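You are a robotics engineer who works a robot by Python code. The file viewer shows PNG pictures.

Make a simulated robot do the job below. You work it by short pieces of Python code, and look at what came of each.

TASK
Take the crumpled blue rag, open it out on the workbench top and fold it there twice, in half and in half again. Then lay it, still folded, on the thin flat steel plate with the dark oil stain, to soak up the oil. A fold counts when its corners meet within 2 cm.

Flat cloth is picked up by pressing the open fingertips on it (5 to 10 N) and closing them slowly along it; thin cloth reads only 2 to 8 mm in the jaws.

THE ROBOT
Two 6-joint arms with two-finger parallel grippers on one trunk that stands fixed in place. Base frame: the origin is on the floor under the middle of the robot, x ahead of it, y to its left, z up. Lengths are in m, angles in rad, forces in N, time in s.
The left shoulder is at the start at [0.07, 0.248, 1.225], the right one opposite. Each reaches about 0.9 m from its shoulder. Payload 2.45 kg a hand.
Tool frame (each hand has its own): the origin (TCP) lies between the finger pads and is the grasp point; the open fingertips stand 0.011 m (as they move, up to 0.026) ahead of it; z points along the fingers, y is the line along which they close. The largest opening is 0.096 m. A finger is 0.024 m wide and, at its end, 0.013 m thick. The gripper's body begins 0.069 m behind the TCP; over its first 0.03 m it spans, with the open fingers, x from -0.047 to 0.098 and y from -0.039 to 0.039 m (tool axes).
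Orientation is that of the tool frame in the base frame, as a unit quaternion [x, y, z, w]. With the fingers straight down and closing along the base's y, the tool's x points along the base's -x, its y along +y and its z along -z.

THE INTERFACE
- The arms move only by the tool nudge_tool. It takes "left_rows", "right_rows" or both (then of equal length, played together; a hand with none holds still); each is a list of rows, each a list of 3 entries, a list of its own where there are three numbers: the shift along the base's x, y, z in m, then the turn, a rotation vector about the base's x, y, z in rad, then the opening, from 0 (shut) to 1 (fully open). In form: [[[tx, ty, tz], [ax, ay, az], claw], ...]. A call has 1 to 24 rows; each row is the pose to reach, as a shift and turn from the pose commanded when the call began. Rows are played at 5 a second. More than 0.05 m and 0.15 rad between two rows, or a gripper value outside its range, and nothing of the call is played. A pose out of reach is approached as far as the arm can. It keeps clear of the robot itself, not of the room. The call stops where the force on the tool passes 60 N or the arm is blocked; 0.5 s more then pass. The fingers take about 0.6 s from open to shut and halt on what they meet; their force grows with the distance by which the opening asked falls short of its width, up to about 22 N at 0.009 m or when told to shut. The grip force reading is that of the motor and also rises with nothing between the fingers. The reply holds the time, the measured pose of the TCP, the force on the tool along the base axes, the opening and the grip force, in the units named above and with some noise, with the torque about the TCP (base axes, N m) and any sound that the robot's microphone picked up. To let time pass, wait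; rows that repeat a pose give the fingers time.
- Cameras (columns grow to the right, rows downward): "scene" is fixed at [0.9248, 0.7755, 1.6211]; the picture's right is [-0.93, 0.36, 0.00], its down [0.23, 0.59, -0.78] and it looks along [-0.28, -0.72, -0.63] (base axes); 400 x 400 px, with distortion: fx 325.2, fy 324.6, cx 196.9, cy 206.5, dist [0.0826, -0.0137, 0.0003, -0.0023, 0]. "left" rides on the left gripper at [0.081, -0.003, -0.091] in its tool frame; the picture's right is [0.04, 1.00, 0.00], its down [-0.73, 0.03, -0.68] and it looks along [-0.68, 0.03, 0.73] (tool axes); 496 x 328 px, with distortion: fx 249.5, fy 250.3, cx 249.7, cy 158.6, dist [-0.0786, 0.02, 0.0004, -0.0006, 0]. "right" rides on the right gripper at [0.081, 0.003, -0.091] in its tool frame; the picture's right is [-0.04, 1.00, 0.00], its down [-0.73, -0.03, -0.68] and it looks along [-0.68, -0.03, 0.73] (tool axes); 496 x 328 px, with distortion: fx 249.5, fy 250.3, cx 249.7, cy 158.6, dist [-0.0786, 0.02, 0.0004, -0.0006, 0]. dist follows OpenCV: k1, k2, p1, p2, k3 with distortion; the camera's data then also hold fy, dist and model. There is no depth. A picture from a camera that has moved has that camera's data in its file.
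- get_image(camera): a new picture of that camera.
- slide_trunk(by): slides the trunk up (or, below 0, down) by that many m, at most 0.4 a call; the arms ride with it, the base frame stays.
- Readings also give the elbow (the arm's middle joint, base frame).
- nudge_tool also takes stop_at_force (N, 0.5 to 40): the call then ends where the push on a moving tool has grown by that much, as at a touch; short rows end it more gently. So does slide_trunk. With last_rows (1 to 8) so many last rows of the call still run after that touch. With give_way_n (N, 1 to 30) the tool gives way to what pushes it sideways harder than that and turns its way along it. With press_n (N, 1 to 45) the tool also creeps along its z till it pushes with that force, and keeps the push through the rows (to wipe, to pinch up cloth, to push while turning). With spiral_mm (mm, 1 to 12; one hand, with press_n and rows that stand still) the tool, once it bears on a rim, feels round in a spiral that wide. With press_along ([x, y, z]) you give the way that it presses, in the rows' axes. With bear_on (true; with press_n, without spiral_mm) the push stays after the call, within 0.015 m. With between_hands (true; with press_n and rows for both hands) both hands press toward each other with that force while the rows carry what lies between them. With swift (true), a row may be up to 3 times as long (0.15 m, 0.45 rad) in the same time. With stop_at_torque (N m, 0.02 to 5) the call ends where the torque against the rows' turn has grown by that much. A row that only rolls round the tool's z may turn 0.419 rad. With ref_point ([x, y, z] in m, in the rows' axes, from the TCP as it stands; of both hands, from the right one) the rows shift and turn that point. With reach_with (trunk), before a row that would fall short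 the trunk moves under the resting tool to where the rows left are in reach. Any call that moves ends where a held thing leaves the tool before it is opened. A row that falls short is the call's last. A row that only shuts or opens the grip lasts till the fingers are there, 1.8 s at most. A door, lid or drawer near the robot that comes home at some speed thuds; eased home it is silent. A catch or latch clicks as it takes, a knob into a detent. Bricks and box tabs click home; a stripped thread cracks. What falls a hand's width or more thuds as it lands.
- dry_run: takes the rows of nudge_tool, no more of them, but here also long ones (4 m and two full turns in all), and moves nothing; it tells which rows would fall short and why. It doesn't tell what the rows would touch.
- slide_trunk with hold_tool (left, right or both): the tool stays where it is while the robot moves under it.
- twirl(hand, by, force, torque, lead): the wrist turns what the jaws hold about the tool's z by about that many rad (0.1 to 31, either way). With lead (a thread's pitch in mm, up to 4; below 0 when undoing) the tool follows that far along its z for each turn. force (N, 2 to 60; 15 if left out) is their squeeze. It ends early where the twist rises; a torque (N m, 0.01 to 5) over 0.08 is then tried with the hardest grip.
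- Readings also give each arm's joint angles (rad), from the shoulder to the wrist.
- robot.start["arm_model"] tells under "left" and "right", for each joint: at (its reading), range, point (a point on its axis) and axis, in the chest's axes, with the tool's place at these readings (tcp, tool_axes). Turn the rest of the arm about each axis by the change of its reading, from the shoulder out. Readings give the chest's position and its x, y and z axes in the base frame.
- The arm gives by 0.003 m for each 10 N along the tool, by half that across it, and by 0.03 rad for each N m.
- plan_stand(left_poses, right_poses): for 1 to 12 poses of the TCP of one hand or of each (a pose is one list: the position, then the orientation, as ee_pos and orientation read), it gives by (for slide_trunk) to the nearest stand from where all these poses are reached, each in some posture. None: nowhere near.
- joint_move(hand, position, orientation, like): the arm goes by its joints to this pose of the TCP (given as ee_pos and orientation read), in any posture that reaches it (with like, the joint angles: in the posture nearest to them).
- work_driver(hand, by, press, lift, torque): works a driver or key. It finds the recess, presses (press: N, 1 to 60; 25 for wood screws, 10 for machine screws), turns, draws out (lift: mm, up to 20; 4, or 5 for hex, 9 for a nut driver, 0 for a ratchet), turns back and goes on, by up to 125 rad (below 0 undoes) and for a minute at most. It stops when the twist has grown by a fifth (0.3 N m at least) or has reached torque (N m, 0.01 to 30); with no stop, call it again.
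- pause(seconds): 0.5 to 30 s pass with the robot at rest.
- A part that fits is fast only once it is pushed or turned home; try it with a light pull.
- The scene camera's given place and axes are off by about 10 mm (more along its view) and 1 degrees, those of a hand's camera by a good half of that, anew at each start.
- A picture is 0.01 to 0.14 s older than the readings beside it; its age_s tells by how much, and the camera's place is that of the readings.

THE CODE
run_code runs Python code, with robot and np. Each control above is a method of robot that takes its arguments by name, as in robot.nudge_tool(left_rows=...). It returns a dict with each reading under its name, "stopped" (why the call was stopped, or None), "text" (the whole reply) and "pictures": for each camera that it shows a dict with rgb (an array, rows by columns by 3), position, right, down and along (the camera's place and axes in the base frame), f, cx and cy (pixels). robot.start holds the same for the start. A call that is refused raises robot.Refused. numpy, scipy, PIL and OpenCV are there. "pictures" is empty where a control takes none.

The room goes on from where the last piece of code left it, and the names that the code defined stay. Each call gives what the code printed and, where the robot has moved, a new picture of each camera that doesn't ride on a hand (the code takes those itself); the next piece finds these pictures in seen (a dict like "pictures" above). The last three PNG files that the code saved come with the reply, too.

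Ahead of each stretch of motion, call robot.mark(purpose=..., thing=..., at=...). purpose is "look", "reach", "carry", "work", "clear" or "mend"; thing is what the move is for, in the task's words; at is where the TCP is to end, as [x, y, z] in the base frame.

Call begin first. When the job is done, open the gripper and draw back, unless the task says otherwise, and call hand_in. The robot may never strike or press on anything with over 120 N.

Request:
begin()

```text
The code runs in /workdir/runs/start0.
time_s: 0.0
left_ee_pos: [0.4209, 0.3091, 1.1903]
left_orientation: [0.0, 1.0, -0.001, 0.0]
left_contact_force: [-0.7, 0.1, 0.3]
left_moment: [-0.01, 0.06, -0.02]
left_finger_gap: 0.096
left_finger_force: 0.0
left_joint angles: [2.969, 0.253, 0.0, 2.126, -0.332, -0.864, 0.175]
left_elbow: [0.1635, 0.3421, 1.58]
right_ee_pos: [0.6222, -0.1283, 1.1699]
right_orientation: [0.0, 1.0, -0.001, 0.0]
right_contact_force: [0.0, 0.0, -0.2]
right_moment: [-0.01, -0.02, -0.02]
right_finger_gap: 0.0958
right_finger_force: 0.2
right_joint angles: [2.452, -0.251, 0.0, 1.323, 0.213, -1.121, 0.068]
right_elbow: [0.3295, -0.1536, 1.4842]
trunk travel left (down, up): [-0.71, 0.13]
chest position: [0.0049, 0.0008, 1.2244]
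chest axes: [[1.0, 0.0, -0.0035], [0.0, 1.0, -0.0009], [0.0035, 0.0009, 1.0]]
at 0 s; pictures: scene
```

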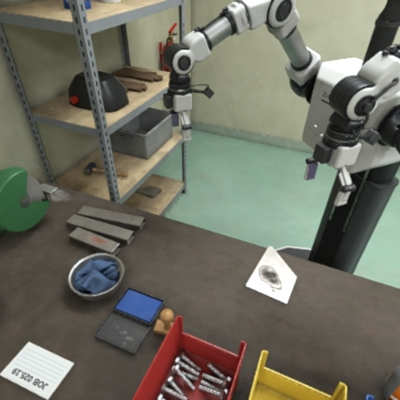

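```python
import cv2
from PIL import Image
print(robot.start.keys())
print({k:v for k,v in robot.start['pictures']['scene'].items() if k!='rgb'})
def save(p,name,s=2):
    im=Image.fromarray(p['rgb'].astype(np.uint8)); im=im.resize((int(im.width*s),int(im.height*s)),Image.LANCZOS); im.save(name)
S0=robot.start['pictures']['scene']
save(S0,'scene0.png',3)
r=robot.get_image(camera='left'); L0=r['pictures']['left']; print(r.keys())
r=robot.get_image(camera='right'); R0=r['pictures']['right']
print({k:v for k,v in L0.items() if k!='rgb'});print({k:v for k,v in R0.items() if k!='rgb'})
save(L0,'l0.png');save(R0,'r0.png')
print(robot.start['arm_model'])
```

```text
dict_keys(['stopped', 'text', 'time_s', 'left_ee_pos', 'left_orientation', 'left_contact_force', 'left_moment', 'left_finger_gap', 'left_finger_force', 'left_joint angles', 'left_elbow', 'right_ee_pos', 'right_orientation', 'right_contact_force', 'right_moment', 'right_finger_gap', 'right_finger_force', 'right_joint angles', 'right_elbow', 'trunk travel left (down, up)', 'chest position', 'chest axes', 'pictures', 'arm_model'])
{'position': array([0.9248, 0.7755, 1.6211]), 'right': array([-0.932 ,  0.3625,  0.    ]), 'down': array([ 0.2285,  0.5876, -0.7762]), 'along': array([-0.2814, -0.7234, -0.6304]), 'f': 325.2, 'cx': 196.9, 'cy': 206.5, 'fy': 324.6, 'dist': array([ 0.0826, -0.0137,  0.0003, -0.0023,  0.    ]), 'model': 'radial', 'age_s': 0.04}
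dict_keys(['stopped', 'text', 'taken', 'pictures'])
{'position': array([0.3403, 0.3057, 1.2819]), 'right': array([-4.080e-02,  9.992e-01, -6.000e-04]), 'down': array([0.7352, 0.0305, 0.6771]), 'along': array([ 0.6765,  0.0272, -0.7359]), 'f': 249.5, 'cx': 249.7, 'cy': 158.6, 'fy': 250.3, 'dist': array([-0.0786,  0.02  ,  0.0004, -0.0006,  0.    ]), 'model': 'radial', 'age_s': 0.02}
{'position': array([ 0.5422, -0.1227,  1.2583]), 'right': array([ 0.0401,  0.9992, -0.0011]), 'down': array([ 0.7332, -0.0286,  0.6795]), 'along': array([ 0.6789, -0.0281, -0.7336]), 'f': 249.5, 'cx': 249.7, 'cy': 158.6, 'fy': 250.3, 'dist': array([-0.0786,  0.02  ,  0.0004, -0.0006,  0.    ]), 'model': 'radial', 'age_s': 0.03}
{'left': {'at': [2.96968, 0.2536, 0.0, 2.12581, -0.33074, -0.86481, 0.17453], 'range': [[-1.15192, 2.96706], [-0.40143, 2.56563], [0.0, 0.0], [0.03491, 2.51327], [-2.86234, 2.86234], [-2.00713, 2.00713], [-3.00197, 3.00197]], 'point': [[0.0657, 0.1748, 0.0006], [0.0657, 0.2471, 0.0007], [0.084, 0.2753, 0.1083], [0.1573, 0.341, 0.3542], [0.2526, 0.3345, 0.3123], [0.4118, 0.3067, 0.1758], [0.4121, 0.3067, 0.1208]], 'axis': [[0.0, -1.0, -0.0009], [-0.9858, -0.0002, 0.1677], [0.0, 0.0, 0.0], [-0.0421, 0.9683, -0.2464], [-0.7524, 0.1316, 0.6455], [-0.1737, -0.9848, -0.0018], [-0.0046, -0.001, 1.0]], 'slides': [False, False, False, False, False, False, False], 'tcp': [0.4128, 0.3069, -0.0308], 'tool_axes': [[-1.0, 0.0001, -0.0046], [0.0001, 1.0, 0.001], [0.0046, 0.001, -1.0]]}, 'right': {'at': [2.45184, -0.25063, 0.0, 1.32261, 0.21345, -1.11998, 0.06807], 'range': [[-1.15192, 2.96706], [-0.40143, 2.56563], [0.0, 0.0], [0.03491, 2.51327], [-2.86234, 2.86234], [-2.00713, 2.00713], [-3.00197, 3.00197]], 'point': [[0.0657, -0.1771, 0.0003], [0.0657, -0.2494, 0.0002], [0.135, -0.2215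, 0.0848], [0.3204, -0.1564, 0.2623], [0.4227, -0.1429, 0.2468], [0.6133, -0.1299, 0.1558], [0.6136, -0.1299, 0.1008]], 'axis': [[0.0, -1.0, -0.0009], [0.7736, 0.0006, -0.6337], [0.0, 0.0, 0.0], [-0.1571, 0.9689, -0.1909], [0.9007, 0.0613, -0.4302], [0.0677, -0.9977, -0.0004], [0.0061, 0.0008, -1.0]], 'slides': [False, False, False, False, False, False, False], 'tcp': [0.6145, -0.1298, -0.0508], 'tool_axes': [[-1.0, 0.0003, -0.0061], [0.0003, 1.0, 0.0008], [0.0061, 0.0008, -1.0]]}}
at 0 s; pictures: scene0.png, l0.png, r0.png
```

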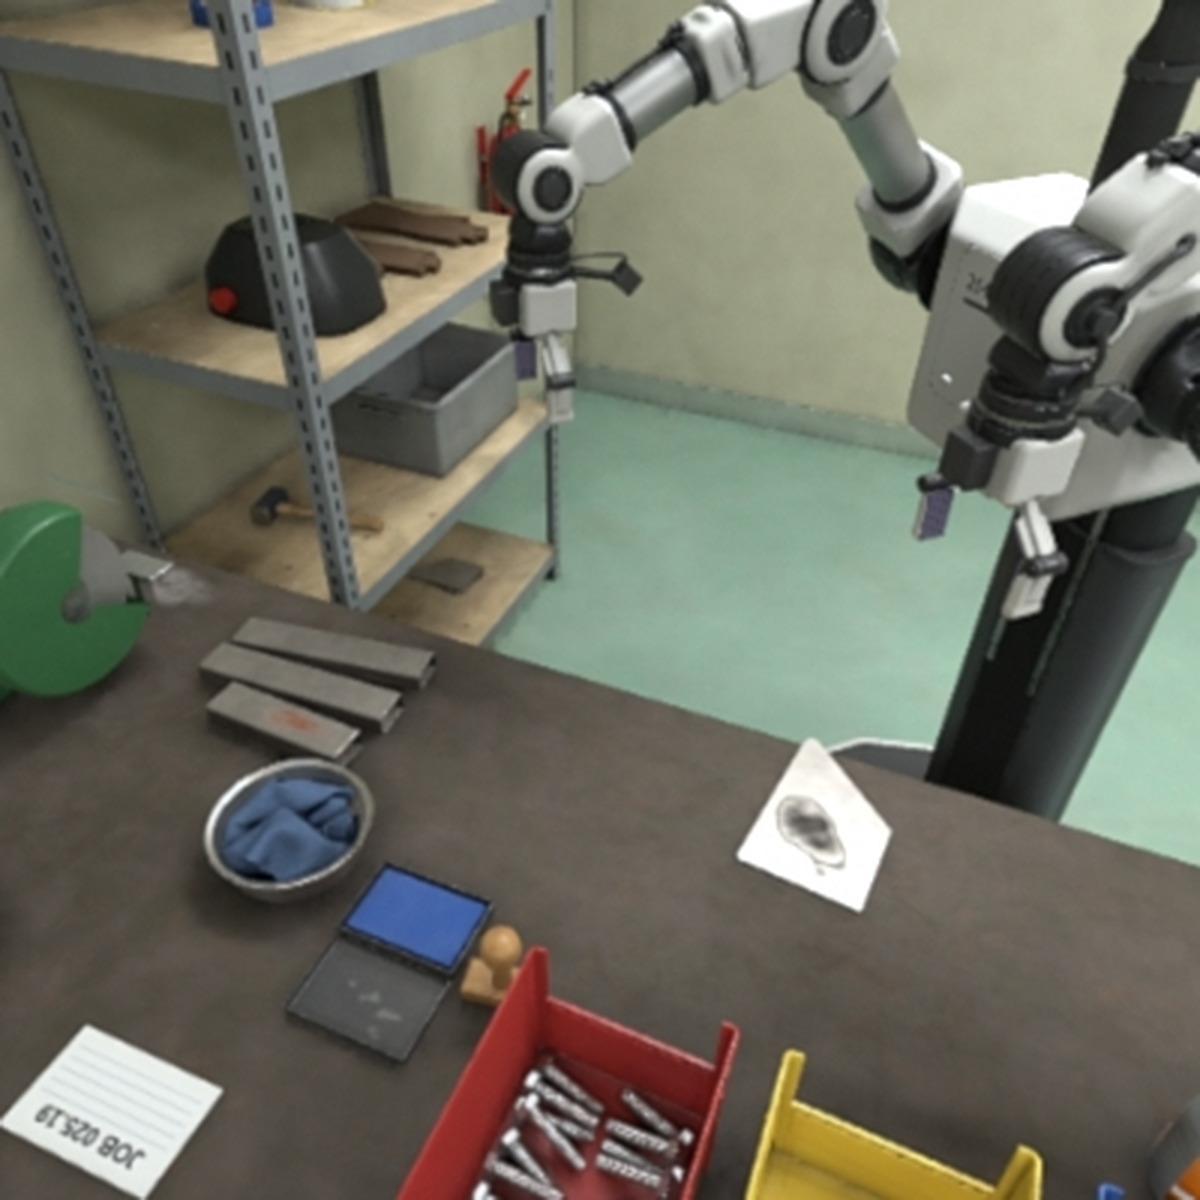

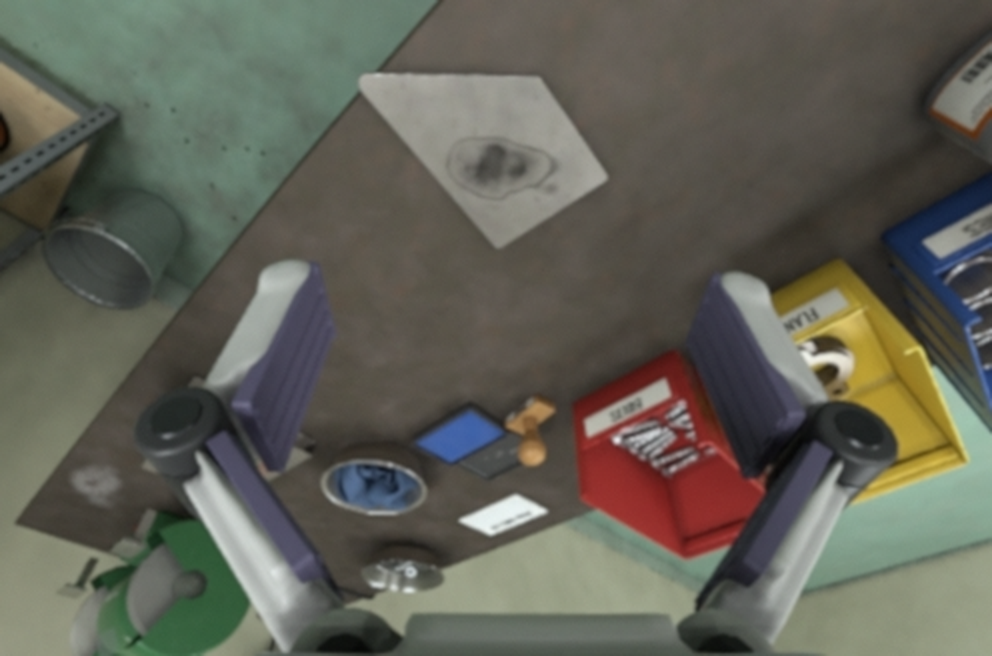

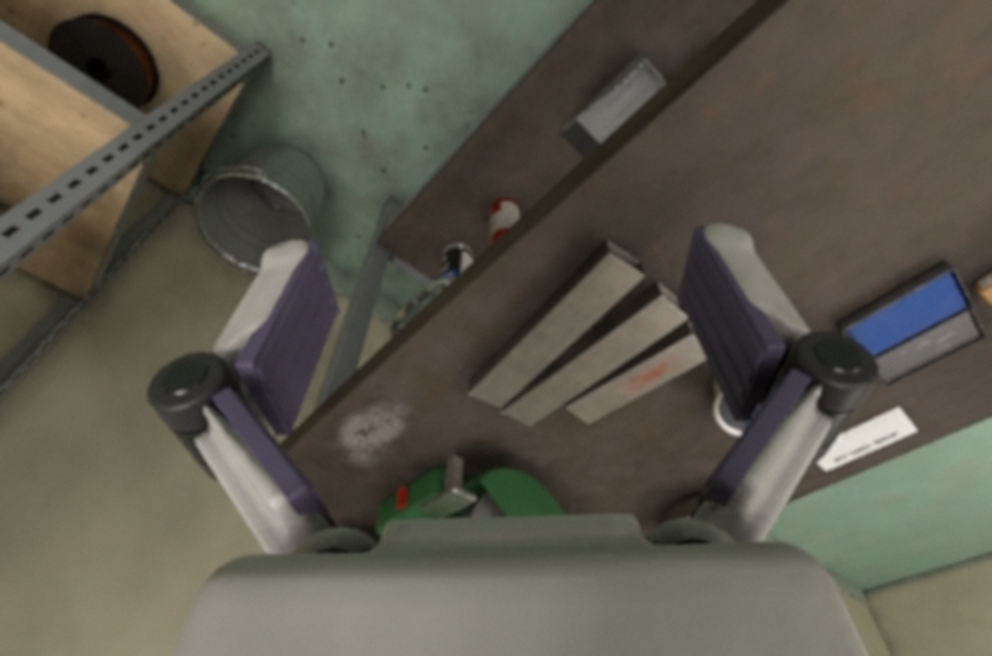

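```python
def K(p): return np.array([[p['f'],0,p['cx']],[0,p.get('fy',p['f']),p['cy']],[0,0,1.]])
def Rm(p): return np.array([p['right'],p['down'],p['along']])
def ray(p,u,v):
    x=cv2.undistortPoints(np.array([[[u,v]]],float),K(p),np.array(p['dist'],float))[0,0]
    d=Rm(p).T@np.array([x[0],x[1],1]); return np.array(p['position']),d/np.linalg.norm(d)
def onz(p,u,v,z):
    o,d=ray(p,u,v); return o+d*(z-o[2])/d[2]
def proj(p,X):
    X=np.atleast_2d(np.array(X,float)); c=(X-p['position'])@Rm(p).T
    return cv2.projectPoints(c,np.zeros(3),np.zeros(3),K(p),np.array(p['dist'],float))[0][:,0]
def tri(obs):
    A=np.zeros((3,3));b=np.zeros(3);rs=[]
    for p,u,v in obs:
        o,d=ray(p,u,v);M=np.eye(3)-np.outer(d,d);A+=M;b+=M@o;rs.append((o,M))
    X=np.linalg.solve(A,b);return X,[round(float(np.linalg.norm(M@(X-o))),4) for o,M in rs]
def s3(u,v): return (S0,(u+.5)/3-.5,(v+.5)/3-.5)
def h2(p,u,v): return (p,(u+.5)/2-.5,(v+.5)/2-.5)
np.set_printoptions(precision=4,suppress=True)
for n,o in dict(pA=[s3(811,737),h2(L0,357,76)],pB=[s3(893,832),h2(L0,540,76)],pC=[s3(861,911),h2(L0,609,178)],pD=[s3(737,856),h2(L0,499,249)],
  card1=[s3(88,1025),h2(L0,459,520)],card2=[s3(223,1090),h2(L0,517,493),h2(R0,899,406)],card3=[s3(145,1197),h2(L0,548,512),h2(R0,918,431)],
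  ink1=[s3(388,864),h2(L0,414,440),h2(R0,838,322)],ink2=[s3(493,905),h2(L0,472,403),h2(R0,948,263)],
  bowl=[s3(290,822),h2(L0,374,486)], rag=[s3(290,830),h2(L0,374,486)], stamp=[s3(501,944),h2(L0,531,452)],
  bar=[s3(435,655),h2(R0,609,243)],bar2=[s3(250,617),h2(R0,470,391)]).items(): print(n,*tri(o))
```

```text
pA [0.4589 0.2023 0.8943] [0.0019, 0.0019]
pB [0.4539 0.3372 0.8981] [0.0029, 0.0029]
pC [0.5309 0.401  0.9024] [0.0035, 0.0035]
pD [0.6041 0.3137 0.904 ] [0.002, 0.002]
card1 [1.1322 0.2713 0.9111] [0.0006, 0.0006]
card2 [1.0459 0.3571 0.9023] [0.0017, 0.0055, 0.0052]
card3 [1.0978 0.4103 0.9059] [0.0015, 0.0062, 0.0056]
ink1 [0.8971 0.2113 0.9069] [0.002, 0.0083, 0.0084]
ink2 [0.8225 0.2865 0.9056] [0.0035, 0.0061, 0.0058]
bowl [0.9677 0.1606 0.943 ] [0.001, 0.001]
rag [0.9698 0.1623 0.9395] [0.0041, 0.0041]
stamp [0.8356 0.3609 0.9682] [0.0006, 0.0006]
bar [ 0.7876 -0.0427  0.9099] [0.0044, 0.0044]
bar2 [ 0.9683 -0.1742  0.9173] [0.0031, 0.0031]
at 0 s; pictures: none, as the robot has not moved
```

```python
from PIL import ImageDraw
def ortho(p,z,x0,x1,y0,y1,res=0.001,name=None,grid=0.05,marks=()):
    # map: up=+x, left=+y
    xs=np.arange(x1,x0,-res);ys=np.arange(y1,y0,-res)
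    X,Y=np.meshgrid(xs,ys,indexing='ij');P=np.stack([X,Y,np.full_like(X,z)],-1).reshape(-1,3)
    c=(P-p['position'])@Rm(p).T
    x=c[:,0]/c[:,2];y=c[:,1]/c[:,2];r2=x*x+y*y;k1,k2,p1,p2,k3=p['dist']
    f=1+k1*r2+k2*r2*r2
    u=(x*f+2*p1*x*y+p2*(r2+2*x*x))*p['f']+p['cx'];v=(y*f+p1*(r2+2*y*y)+2*p2*x*y)*p['fy']+p['cy']
    bad=(c[:,2]<0.01)|(r2>2.5);u[bad]=-9;v[bad]=-9
    im=cv2.remap(p['rgb'].astype(np.uint8),u.reshape(X.shape).astype(np.float32),v.reshape(X.shape).astype(np.float32),cv2.INTER_CUBIC)
    if name is None: return im
    I=Image.fromarray(im);D=ImageDraw.Draw(I,'RGBA')
    if grid:
      for g in np.arange(np.ceil(x0/grid)*grid,x1,grid):
        D.line([(0,(x1-g)/res),(I.width,(x1-g)/res)],fill=(255,255,0,60));D.text((2,(x1-g)/res),'%.2f'%g,fill=(255,255,0,255))
      for g in np.arange(np.ceil(y0/grid)*grid,y1,grid):
        D.line([((y1-g)/res,0),((y1-g)/res,I.height)],fill=(255,255,0,60));D.text(((y1-g)/res+2,2),'%.2f'%g,fill=(255,255,0,255))
    for m in marks:
        a,b=(y1-m[1])/res,(x1-m[0])/res;D.ellipse([a-3,b-3,a+3,b+3],outline=(255,0,0,255))
    I.save(name);return im
ortho(S0,0.90,0.2,1.3,-0.3,0.9,0.001,'o1.png',0.1);ortho(L0,0.90,0.2,1.3,-0.3,0.9,0.001,'o2.png',0.1);ortho(R0,0.90,0.2,1.3,-0.3,0.9,0.001,'o3.png',0.1);
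```

```text
at 0 s; pictures: o1.png, o2.png, o3.png
```

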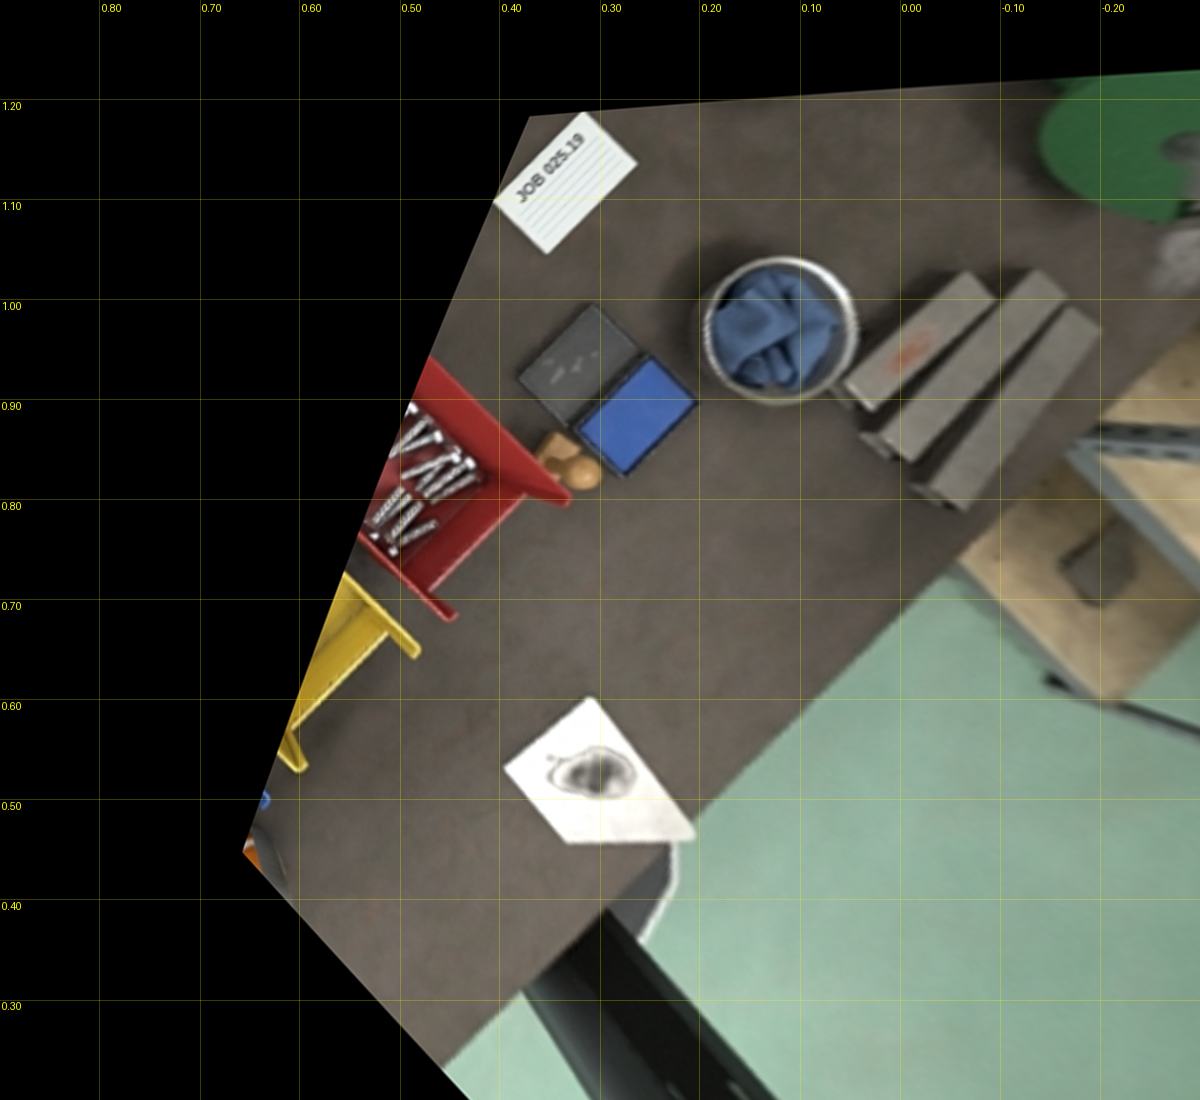

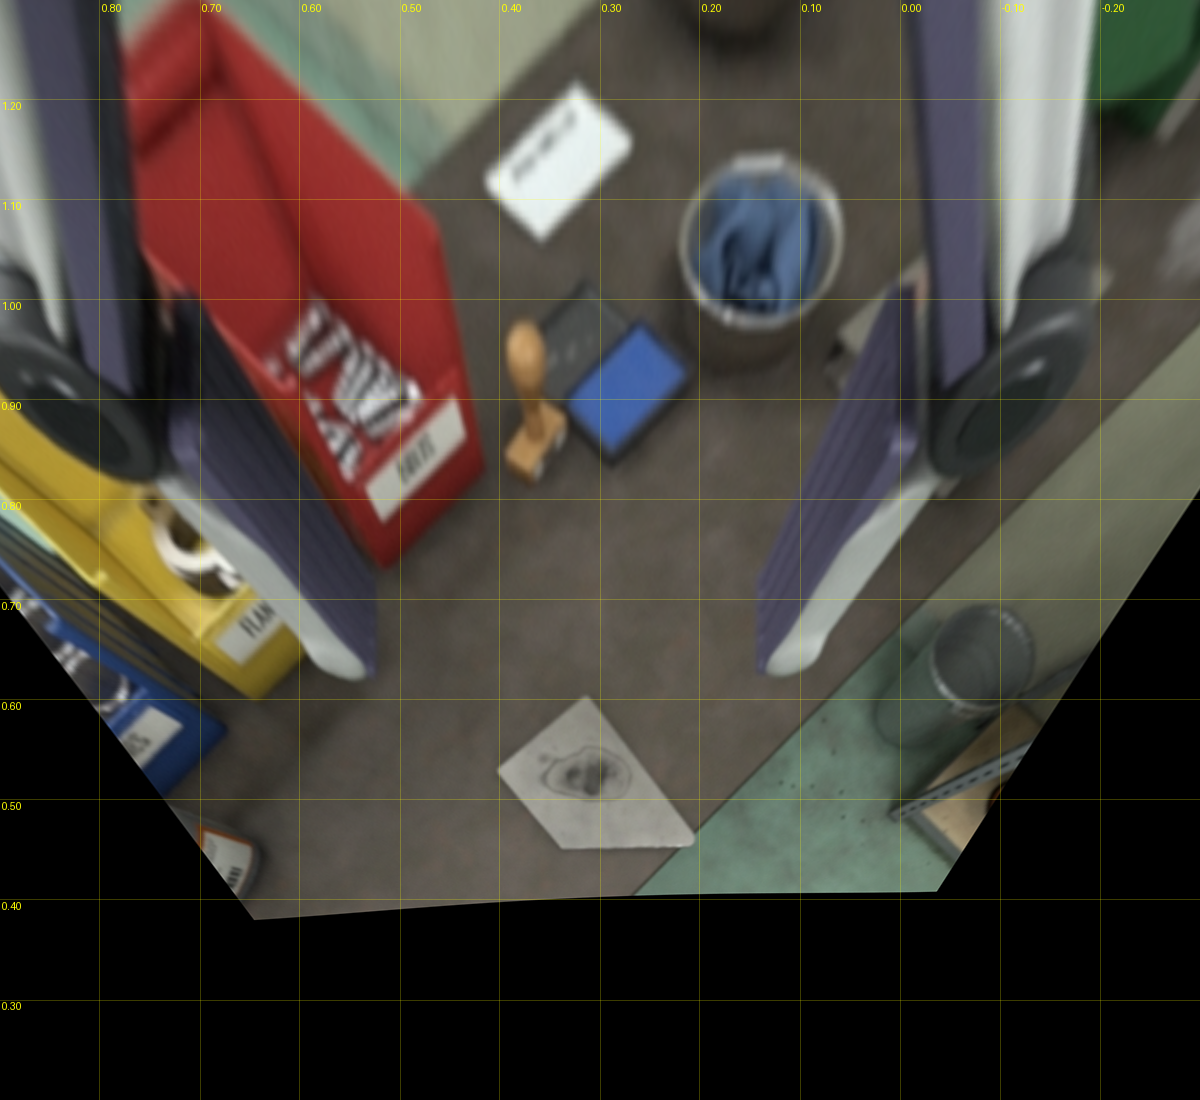

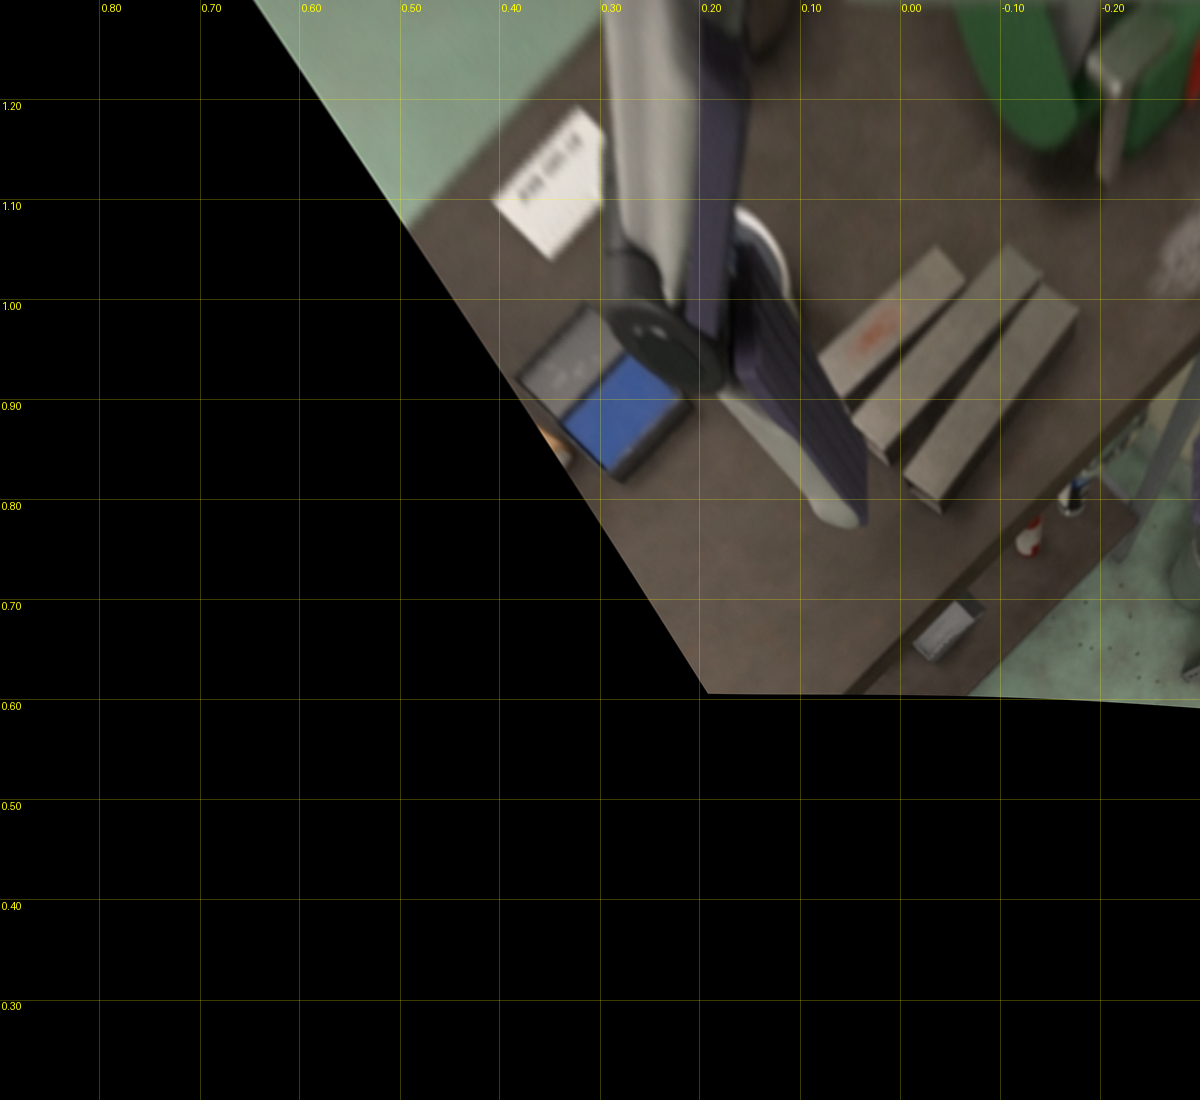

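```python
from scipy.spatial.transform import Rotation as Rot
RD=Rot.from_quat([0,1,0,0])
def ori(az,tilt,roll=0):
    # tool z leans by tilt (deg) from straight down towards azimuth az; roll about own z
    return Rot.from_euler('z',az,degrees=True)*Rot.from_euler('y',-tilt,degrees=True)*RD*Rot.from_euler('z',roll,degrees=True)
print(ori(0,30).as_matrix())
for x in (0.80,0.85,0.9,0.92,0.94,0.96):
  for t in (0,30,45,60,75,85):
    q=ori(-6,t).as_quat()
    try:
        r=robot.plan_stand(left_poses=[[x,0.17,0.95]+list(q)])
        print(x,t,r['text'][:200].replace('\n',' | '))
    except Exception as e: print(x,t,'ERR',e)
```

```text
[[-0.866  0.     0.5  ]
 [ 0.     1.     0.   ]
 [-0.5    0.    -0.866]]
0.8 0 by: None
0.8 30 by: -0.1
0.8 45 by: -0.1
0.8 60 by: -0.1
0.8 75 by: -0.1
0.8 85 by: -0.1
0.85 0 by: None
0.85 30 by: None
0.85 45 by: -0.1
0.85 60 by: -0.1
0.85 75 by: -0.2
0.85 85 by: -0.2
0.9 0 by: None
0.9 30 by: None
0.9 45 by: None
0.9 60 by: None
0.9 75 by: -0.2
0.9 85 by: -0.2
0.92 0 by: None
0.92 30 by: None
0.92 45 by: None
0.92 60 by: None
0.92 75 by: -0.2
0.92 85 by: -0.2
0.94 0 by: None
0.94 30 by: None
0.94 45 by: None
0.94 60 by: None
0.94 75 by: None
0.94 85 by: None
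0.96 0 by: None
0.96 30 by: None
0.96 45 by: None
0.96 60 by: None
0.96 75 by: None
0.96 85 by: None
at 0 s; pictures: scene
```

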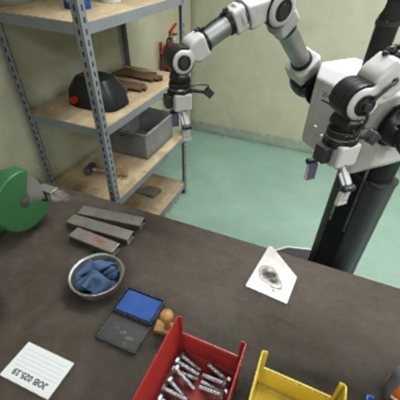

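```python
AM=robot.start['arm_model']
def fk_chest(hand,q,pts=False):
    m=AM[hand];R=np.eye(3);t=np.zeros(3);P=[]
    for i in range(7):
        ax=np.array(m['axis'][i],float);p=np.array(m['point'][i],float)
        P.append(R@p+t)
        if np.linalg.norm(ax)<.5: continue
        Ri=Rot.from_rotvec(ax/np.linalg.norm(ax)*(q[i]-m['at'][i])).as_matrix()
        t=t+R@(p-Ri@p);R=R@Ri
    T=R@np.array(m['tcp'])+t;A=R@np.array(m['tool_axes']).T
    return (T,A,P) if pts else (T,A)
for e in (0.035,0.1,0.2,0.3,0.4,0.6):
    q=np.array(AM['left']['at']);q[3]=e
    T,A,P=fk_chest('left',q,True);print(e,np.linalg.norm(P[5]-P[1]),np.linalg.norm(T-P[5]))
def avg(cam,n=8):
    ps=[robot.get_image(camera=cam)['pictures'][cam] for _ in range(n)]
    p=dict(ps[-1]);p['rgb']=np.mean([x['rgb'].astype(float) for x in ps],0);return p
def crop(p,u0,v0,u1,v1,s,name,gain=1.0):
    a=np.clip(p['rgb'][v0:v1,u0:u1]*gain,0,255).astype(np.uint8)
    Image.fromarray(a).resize(((u1-u0)*s,(v1-v0)*s),Image.BICUBIC).save(name)
Sa=avg('scene');La=avg('left')
crop(Sa,55,240,135,315,12,'c1.png',1.3);crop(La,150,215,225,270,12,'c2.png',1.3)
```

```text
0.035 0.687897312115776 0.20660251692561737
0.1 0.6891679679343891 0.20660251692561724
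0.2 0.6897137211182481 0.20660251692561737
0.3 0.6885505741803848 0.20660251692561737
0.4 0.6856815107810037 0.20660251692561732
0.6 0.6748594470283786 0.2066025169256174
at 0 s; pictures: c1.png, c2.png
```

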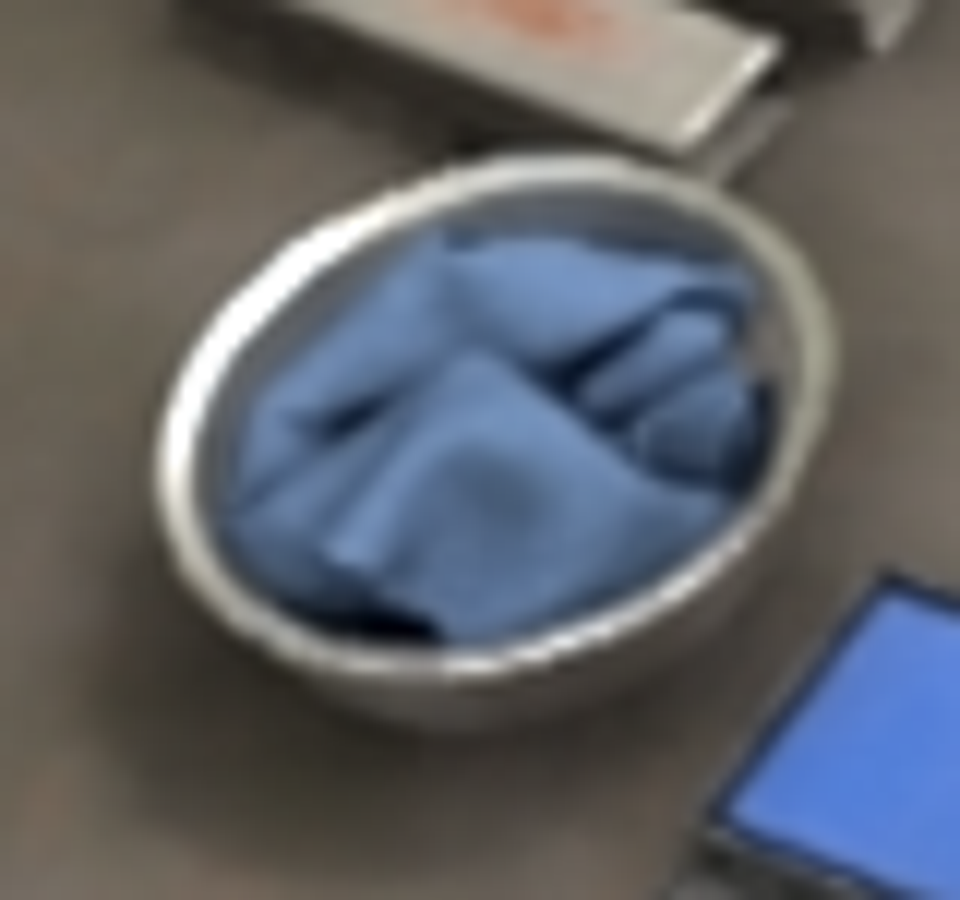

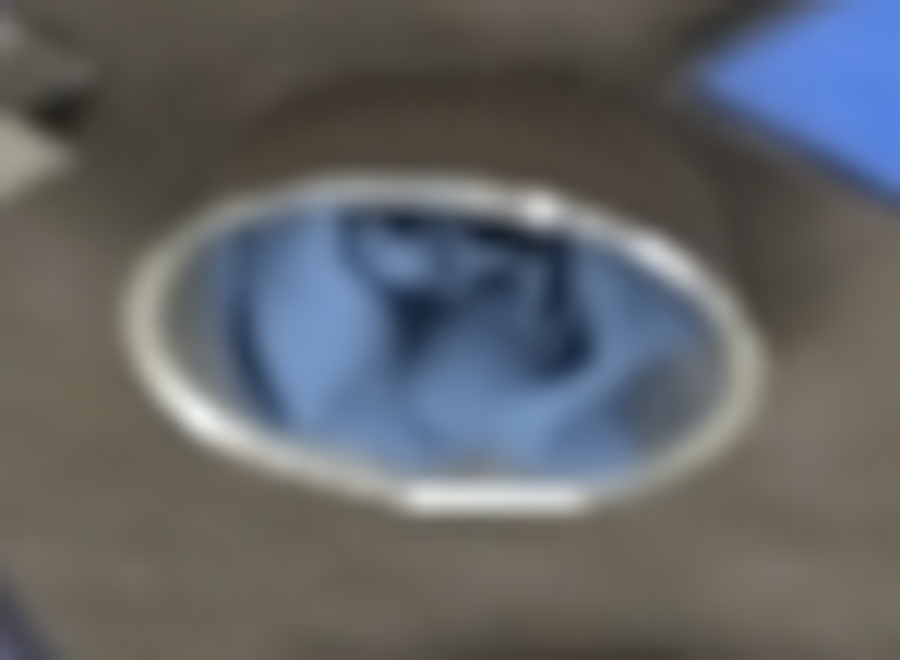

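```python
st=robot.start
p0=np.array(st['left_ee_pos']);R0L=Rot.from_quat(st['left_orientation'])
def dry(hand,poses,p0,R0):
    rows=[[list(map(float,np.array(p)-p0)),list(map(float,(R*R0.inv()).as_rotvec())),1.0] for p,R in poses]
    return robot.dry_run(**{hand+'_rows':rows})
for x in (0.90,0.92,0.93,0.94,0.95,0.96,0.97):
    r=dry('left',[([0.7,0.2,1.19],ori(-6,50)),([x,0.16,1.19],ori(-6,80))],p0,R0L)
    print(x,r['text'])
print(r.keys())
```

```text
0.9 left hand would fall short: row 2 (row 2: joint 4 at its end (1 is at the shoulder); short by 0.102 m and 0.279 rad; another posture of the arm reaches the last pose; with reach_with the robot looks for a place from which the rows are in reach)
0.92 left hand would fall short: row 2 (row 2: joint 4 at its end (1 is at the shoulder); short by 0.1 m and 0.244 rad; another posture of the arm reaches the last pose; with reach_with the robot looks for a place from which the rows are in reach)
0.93 left hand would fall short: row 2 (row 2: joint 4 at its end (1 is at the shoulder); short by 0.104 m and 0.244 rad; another posture of the arm reaches the last pose; with reach_with the robot looks for a place from which the rows are in reach)
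0.94 left hand would fall short: row 2 (row 2: joint 4 at its end (1 is at the shoulder); short by 0.095 m and 0.227 rad; another posture of the arm reaches the last pose; with reach_with the robot looks for a place from which the rows are in reach)
0.95 left hand would fall short: row 2 (row 2: joint 4 at its end (1 is at the shoulder); short by 0.094 m and 0.209 rad; another posture of the arm reaches the last pose; with reach_with the robot looks for a place from which the rows are in reach)
0.96 left hand would fall short: row 2 (row 2: joint 4 at its end (1 is at the shoulder); short by 0.075 m and 0.157 rad; another posture of the arm reaches the last pose; with reach_with the robot looks for a place from which the rows are in reach)
0.97 left hand would fall short: row 2 (row 2: the arm is stretched; short by 0.016 m and 0.035 rad; no clear posture reaches the last pose from here; with reach_with the robot looks for a place from which the rows are in reach)
dict_keys(['stopped', 'text', 'left hand would fall short', 'pictures'])
at 0 s; pictures: scene
```

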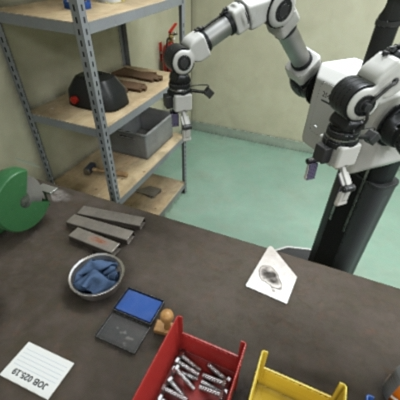

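```python
from scipy.optimize import least_squares
IDX=[0,1,3,4,5,6]
def chest(st): return np.array(st['chest position'],float),np.array(st['chest axes'],float).T
CH=chest(robot.start)
def fk(hand,q,ch,pts=False):
    T,A,P=fk_chest(hand,q,True);c,C=ch
    return (c+C@T,C@A,[c+C@p for p in P]) if pts else (c+C@T,C@A)
def ik(hand,p,R,q0,ch,lim=True):
    rg=np.array(AM[hand]['range'])[IDX];Rt=R.as_matrix()
    def f(x):
        q=np.zeros(7);q[IDX]=x;T,A=fk(hand,q,ch)
        return np.r_[T-p,0.2*Rot.from_matrix(A@Rt.T).as_rotvec()]
    x0=np.array(q0)[IDX]
    if lim: s=least_squares(f,np.clip(x0,rg[:,0]+1e-4,rg[:,1]-1e-4),bounds=(rg[:,0],rg[:,1]),xtol=1e-6,ftol=1e-8,max_nfev=60)
    else: s=least_squares(f,x0,xtol=1e-6,max_nfev=60)
    q=np.zeros(7);q[IDX]=s.x;return q,np.linalg.norm(s.fun)
print(fk('left',robot.start['left_joint angles'],CH)[0],fk('right',robot.start['right_joint angles'],CH)[0])
def chd(dz): return (CH[0]+[0,0,dz],CH[1])
for az,t,roll in [(-6,62,170),(-6,62,-170),(-12,62,180),(0,62,180),(-12,62,175),(0,62,175)]:
  for q0 in ([1.8,-.1,0,.5,0,-.4,2.9],[1.8,-.1,0,.5,0,-.4,-2.9],[1.8,-.1,0,.5,2.7,.4,0],[1.8,-.1,0,.5,-2.7,.4,0]):
    q,e=ik('left',np.array([0.93,0.165,0.94]),ori(az,t,roll),q0,chd(-0.19))
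    if e<0.003: print(az,t,roll,q,round(e,4))
# bowl rim fit
def ce(u,v,u0,v0,s): return (u0+(u+.5)/s-.5,v0+(v+.5)/s-.5)
rs=[ce(u,v,55,240,12) for u,v in [(172,460),(225,335),(340,232),(460,180),(580,168),(700,195),(790,270),(820,360),(780,480),(680,585),(560,648),(440,665),(310,648),(215,575)]]
rl=[ce(u,v,150,215,12) for u,v in [(138,315),(200,225),(330,188),(430,186),(540,208),(660,258),(730,315),(752,375),(700,455),(590,495),(420,495),(290,462),(200,415)]]
def f(x):
    out=[]
    for p,pts in ((Sa,rs),(La,rl)):
        for u,v in pts: out.append(np.linalg.norm(onz(p,u,v,x[2])[:2]-x[:2])-x[3])
    return out
s=least_squares(f,[0.97,0.16,0.94,0.07]);print(s.x,np.std(s.fun))
```

```text
[0.4177 0.3078 1.1916] [ 0.6189 -0.1291  1.1715]
-6 62 170 [ 1.8019 -0.0987  0.      0.4997  0.0534 -0.2197 -3.002 ] 0.0014
-6 62 -170 [ 1.8034 -0.0962  0.      0.5035  0.0936 -0.2174  2.8902] 0.0
-12 62 180 [ 1.7901 -0.0674  0.      0.4753  0.5239 -0.2696  2.5788] 0.0
-12 62 180 [ 1.7896 -0.0672  0.      0.4737 -2.6197  0.2706 -0.5607] 0.0
0 62 180 [ 1.7951 -0.1246  0.      0.4837 -0.388  -0.2512 -2.6827] 0.0
0 62 180 [ 1.7947 -0.1247  0.      0.4821  2.7544  0.2523  0.4581] 0.0
-12 62 175 [ 1.7901 -0.0674  0.      0.4753  0.524  -0.2695  2.6661] 0.0
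-12 62 175 [ 1.7897 -0.0672  0.      0.4737 -2.6197  0.2706 -0.4735] 0.0
0 62 175 [ 1.7951 -0.1246  0.      0.4837 -0.3881 -0.2512 -2.5954] 0.0
0 62 175 [ 1.7947 -0.1247  0.      0.4821  2.7543  0.2522  0.5454] 0.0
[0.967  0.1625 0.9481 0.0686] 0.0021515734039448536
at 0 s; pictures: none, as the robot has not moved
```

```python
ST=dict(robot.start)
def upd(r):
    for k,v in r.items():
        if k!='pictures': ST[k]=v
    return r
def pose(h): return np.array(ST[h+'_ee_pos'],float),Rot.from_quat(ST[h+'_orientation'])
def qj(h): return np.array(ST[h+'_joint angles'],float)
def torows(h,seq,base=None):
    p0,R0=base or pose(h);rows=[];prev=np.zeros(3)
    for p,R,c in seq:
        rv=(R*R0.inv()).as_rotvec();n=np.linalg.norm(rv)
        if n>1e-6:
            alt=rv*(n-2*np.pi)/n
            if np.linalg.norm(alt-prev)<np.linalg.norm(rv-prev): rv=alt
        prev=rv;rows.append([[float(x) for x in np.array(p)-p0],[float(x) for x in rv],float(np.clip(c,0,1))])
    return rows
def steps(h,seq):
    p,R=pose(h);a=[];b=[]
    for p1,R1,c in seq: a.append(np.linalg.norm(p1-p));b.append((R1*R.inv()).magnitude());p,R=p1,R1
    return round(max(a),4),round(max(b),4)
def sim(h,seq,ch=None,q=None,show=True):
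    ch=ch or chest(ST);q=qj(h) if q is None else q;out=[]
    for p,R,c in seq:
        q,e=ik(h,np.array(p),R,q,ch);out.append((q,e))
        if show: print(np.round(p,3),np.round(q[IDX],2),'' if e<0.002 else 'SHORT %.3f'%e)
    return out
def show(r,hs=('left','right')):
    print('stopped',r.get('stopped'),'t',r.get('time_s'))
    for h in hs: print(h,r[h+'_ee_pos'],'F',r[h+'_contact_force'],'gap',r[h+'_finger_gap'],r[h+'_finger_force'],'q',r[h+'_joint angles'])
    print('chest',r['chest position'],[l for l in r['text'].split('\n') if any(w in l for w in('sound','short','heard','note'))])
def jpath(h,p1,R1,q1,n,c0,c1):
    ch=chest(ST);q0=qj(h);q1,e=ik(h,p1,R1,q1,ch);print('goal',q1,e)
    off=pose(h)[0]-fk(h,q0,ch)[0];seq=[]
    for i in range(1,n+1):
        s=i/n;T,A=fk(h,q0+(q1-q0)*s,ch);seq.append((T+off*(1-s),Rot.from_matrix(A),c0+(c1-c0)*s))
    return seq
print('shelf post foot',onz(*h2(R0,265,50),0.0),onz(*s3(553,575),0.0),onz(*h2(L0,115,112),0))
seq=jpath('left',np.array([0.86,0.175,1.20]),ori(-9,40,-176),[2,-.1,0,.9,0,-.4,2.8],22,1,0.75)
print(steps('left',seq));sim('left',seq)
print(robot.dry_run(left_rows=torows('left',seq))['text'])
```

```text
shelf post foot [ 0.8278 -0.6895  0.    ] [ 0.2287 -1.3123  0.    ] [ 0.8272 -0.6887  0.    ]
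goal [ 2.0515 -0.0804  0.      0.6173  0.1243 -0.7387  2.938 ] 3.860867510861553e-09
(np.float64(0.0256), 0.1545)
[0.446 0.311 1.193] [ 2.92  0.24  2.05 -0.31 -0.86  0.3 ] 
[0.471 0.312 1.196] [ 2.88  0.22  1.98 -0.29 -0.85  0.43] 
[0.496 0.312 1.199] [ 2.84  0.21  1.91 -0.27 -0.85  0.55] 
[0.521 0.313 1.201] [ 2.79  0.19  1.84 -0.25 -0.84  0.68] 
[0.545 0.312 1.203] [ 2.75  0.18  1.77 -0.23 -0.84  0.8 ] 
[0.569 0.311 1.205] [ 2.71  0.16  1.71 -0.21 -0.83  0.93] 
[0.593 0.309 1.207] [ 2.67  0.15  1.64 -0.19 -0.83  1.05] 
[0.616 0.307 1.208] [ 2.63  0.13  1.57 -0.17 -0.82  1.18] 
[0.638 0.304 1.209] [ 2.59  0.12  1.5  -0.15 -0.81  1.3 ] 
[0.66  0.299 1.21 ] [ 2.55  0.1   1.43 -0.12 -0.81  1.43] 
[0.682 0.294 1.21 ] [ 2.51  0.09  1.36 -0.1  -0.8   1.56] 
[0.703 0.288 1.211] [ 2.46  0.07  1.3  -0.08 -0.8   1.68] 
[0.723 0.281 1.211] [ 2.42  0.06  1.23 -0.06 -0.79  1.81] 
[0.742 0.273 1.21 ] [ 2.38  0.04  1.16 -0.04 -0.79  1.93] 
[0.76  0.264 1.21 ] [ 2.34  0.03  1.09 -0.02 -0.78  2.06] 
[0.778 0.254 1.209] [ 2.3   0.01  1.02 -0.   -0.77  2.18] 
[0.794 0.243 1.208] [ 2.26 -0.    0.96  0.02 -0.77  2.31] 
[0.81  0.231 1.207] [ 2.22 -0.02  0.89  0.04 -0.76  2.44] 
[0.824 0.218 1.205] [ 2.17 -0.03  0.82  0.06 -0.76  2.56] 
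[0.837 0.204 1.204] [ 2.13 -0.05  0.75  0.08 -0.75  2.69] 
[0.849 0.19  1.202] [ 2.09 -0.07  0.68  0.1  -0.75  2.81] 
[0.86  0.175 1.2  ] [ 2.05 -0.08  0.62  0.12 -0.74  2.94] 
every row is in reach
at 0 s; pictures: scene
```

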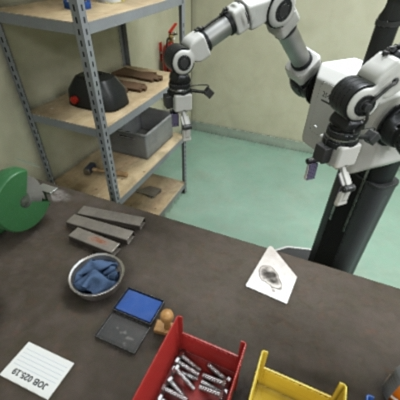

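```python
seq=jpath('left',np.array([0.86,0.175,1.20]),ori(-9,42,-174),[2,-.1,0,.9,0,-.4,2.8],24,1,0.8)
print(steps('left',seq))
robot.mark(purpose='reach',thing='crumpled blue rag',at=[0.93,0.165,0.94])
r=upd(robot.nudge_tool(left_rows=torows('left',seq)));show(r)
L1=avg('left',4);save(L1,'l.png')
```

```text
goal [ 2.0813 -0.0807  0.      0.695   0.1433 -0.6567  2.8852] 9.86675470958085e-13
(np.float64(0.0229), 0.1395)
stopped None t 6.3
left [0.8592, 0.1748, 1.2014] F [0.0, 0.4, 0.1] gap 0.0768 0.1 q [2.124, -0.086, 0.0, 0.773, 0.157, -0.614, 2.878]
right [0.622, -0.1287, 1.1697] F [-0.2, -0.5, 0.5] gap 0.0958 0.1 q [2.457, -0.251, 0.0, 1.328, 0.215, -1.119, 0.068]
chest [0.0057, 0.0019, 1.2251] []
at 6 s; pictures: scene, l.png
```

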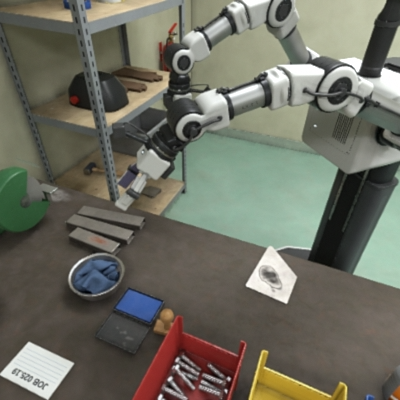

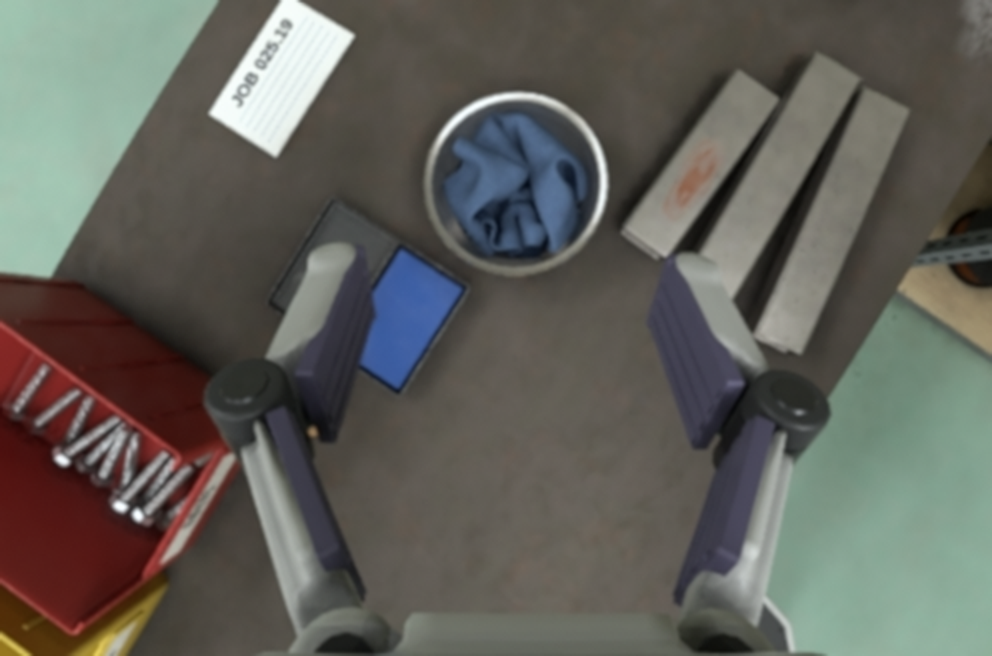

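```python
r=upd(robot.slide_trunk(by=-0.18));show(r)
L2=avg('left',4);save(L2,'l.png')
crop(L1,200,35,320,145,8,'c1.png',1.3)
```

```text
stopped None t 9.0
left [0.8582, 0.1745, 1.0215] F [-0.6, 0.3, 0.6] gap 0.0768 0.1 q [2.121, -0.084, 0.0, 0.761, 0.154, -0.621, 2.88]
right [0.6224, -0.1274, 0.9887] F [0.4, -0.4, -0.8] gap 0.0958 0.1 q [2.457, -0.251, 0.0, 1.326, 0.213, -1.121, 0.068]
chest [0.0041, 0.0014, 1.0449] []
at 9 s; pictures: scene, l.png, c1.png
```

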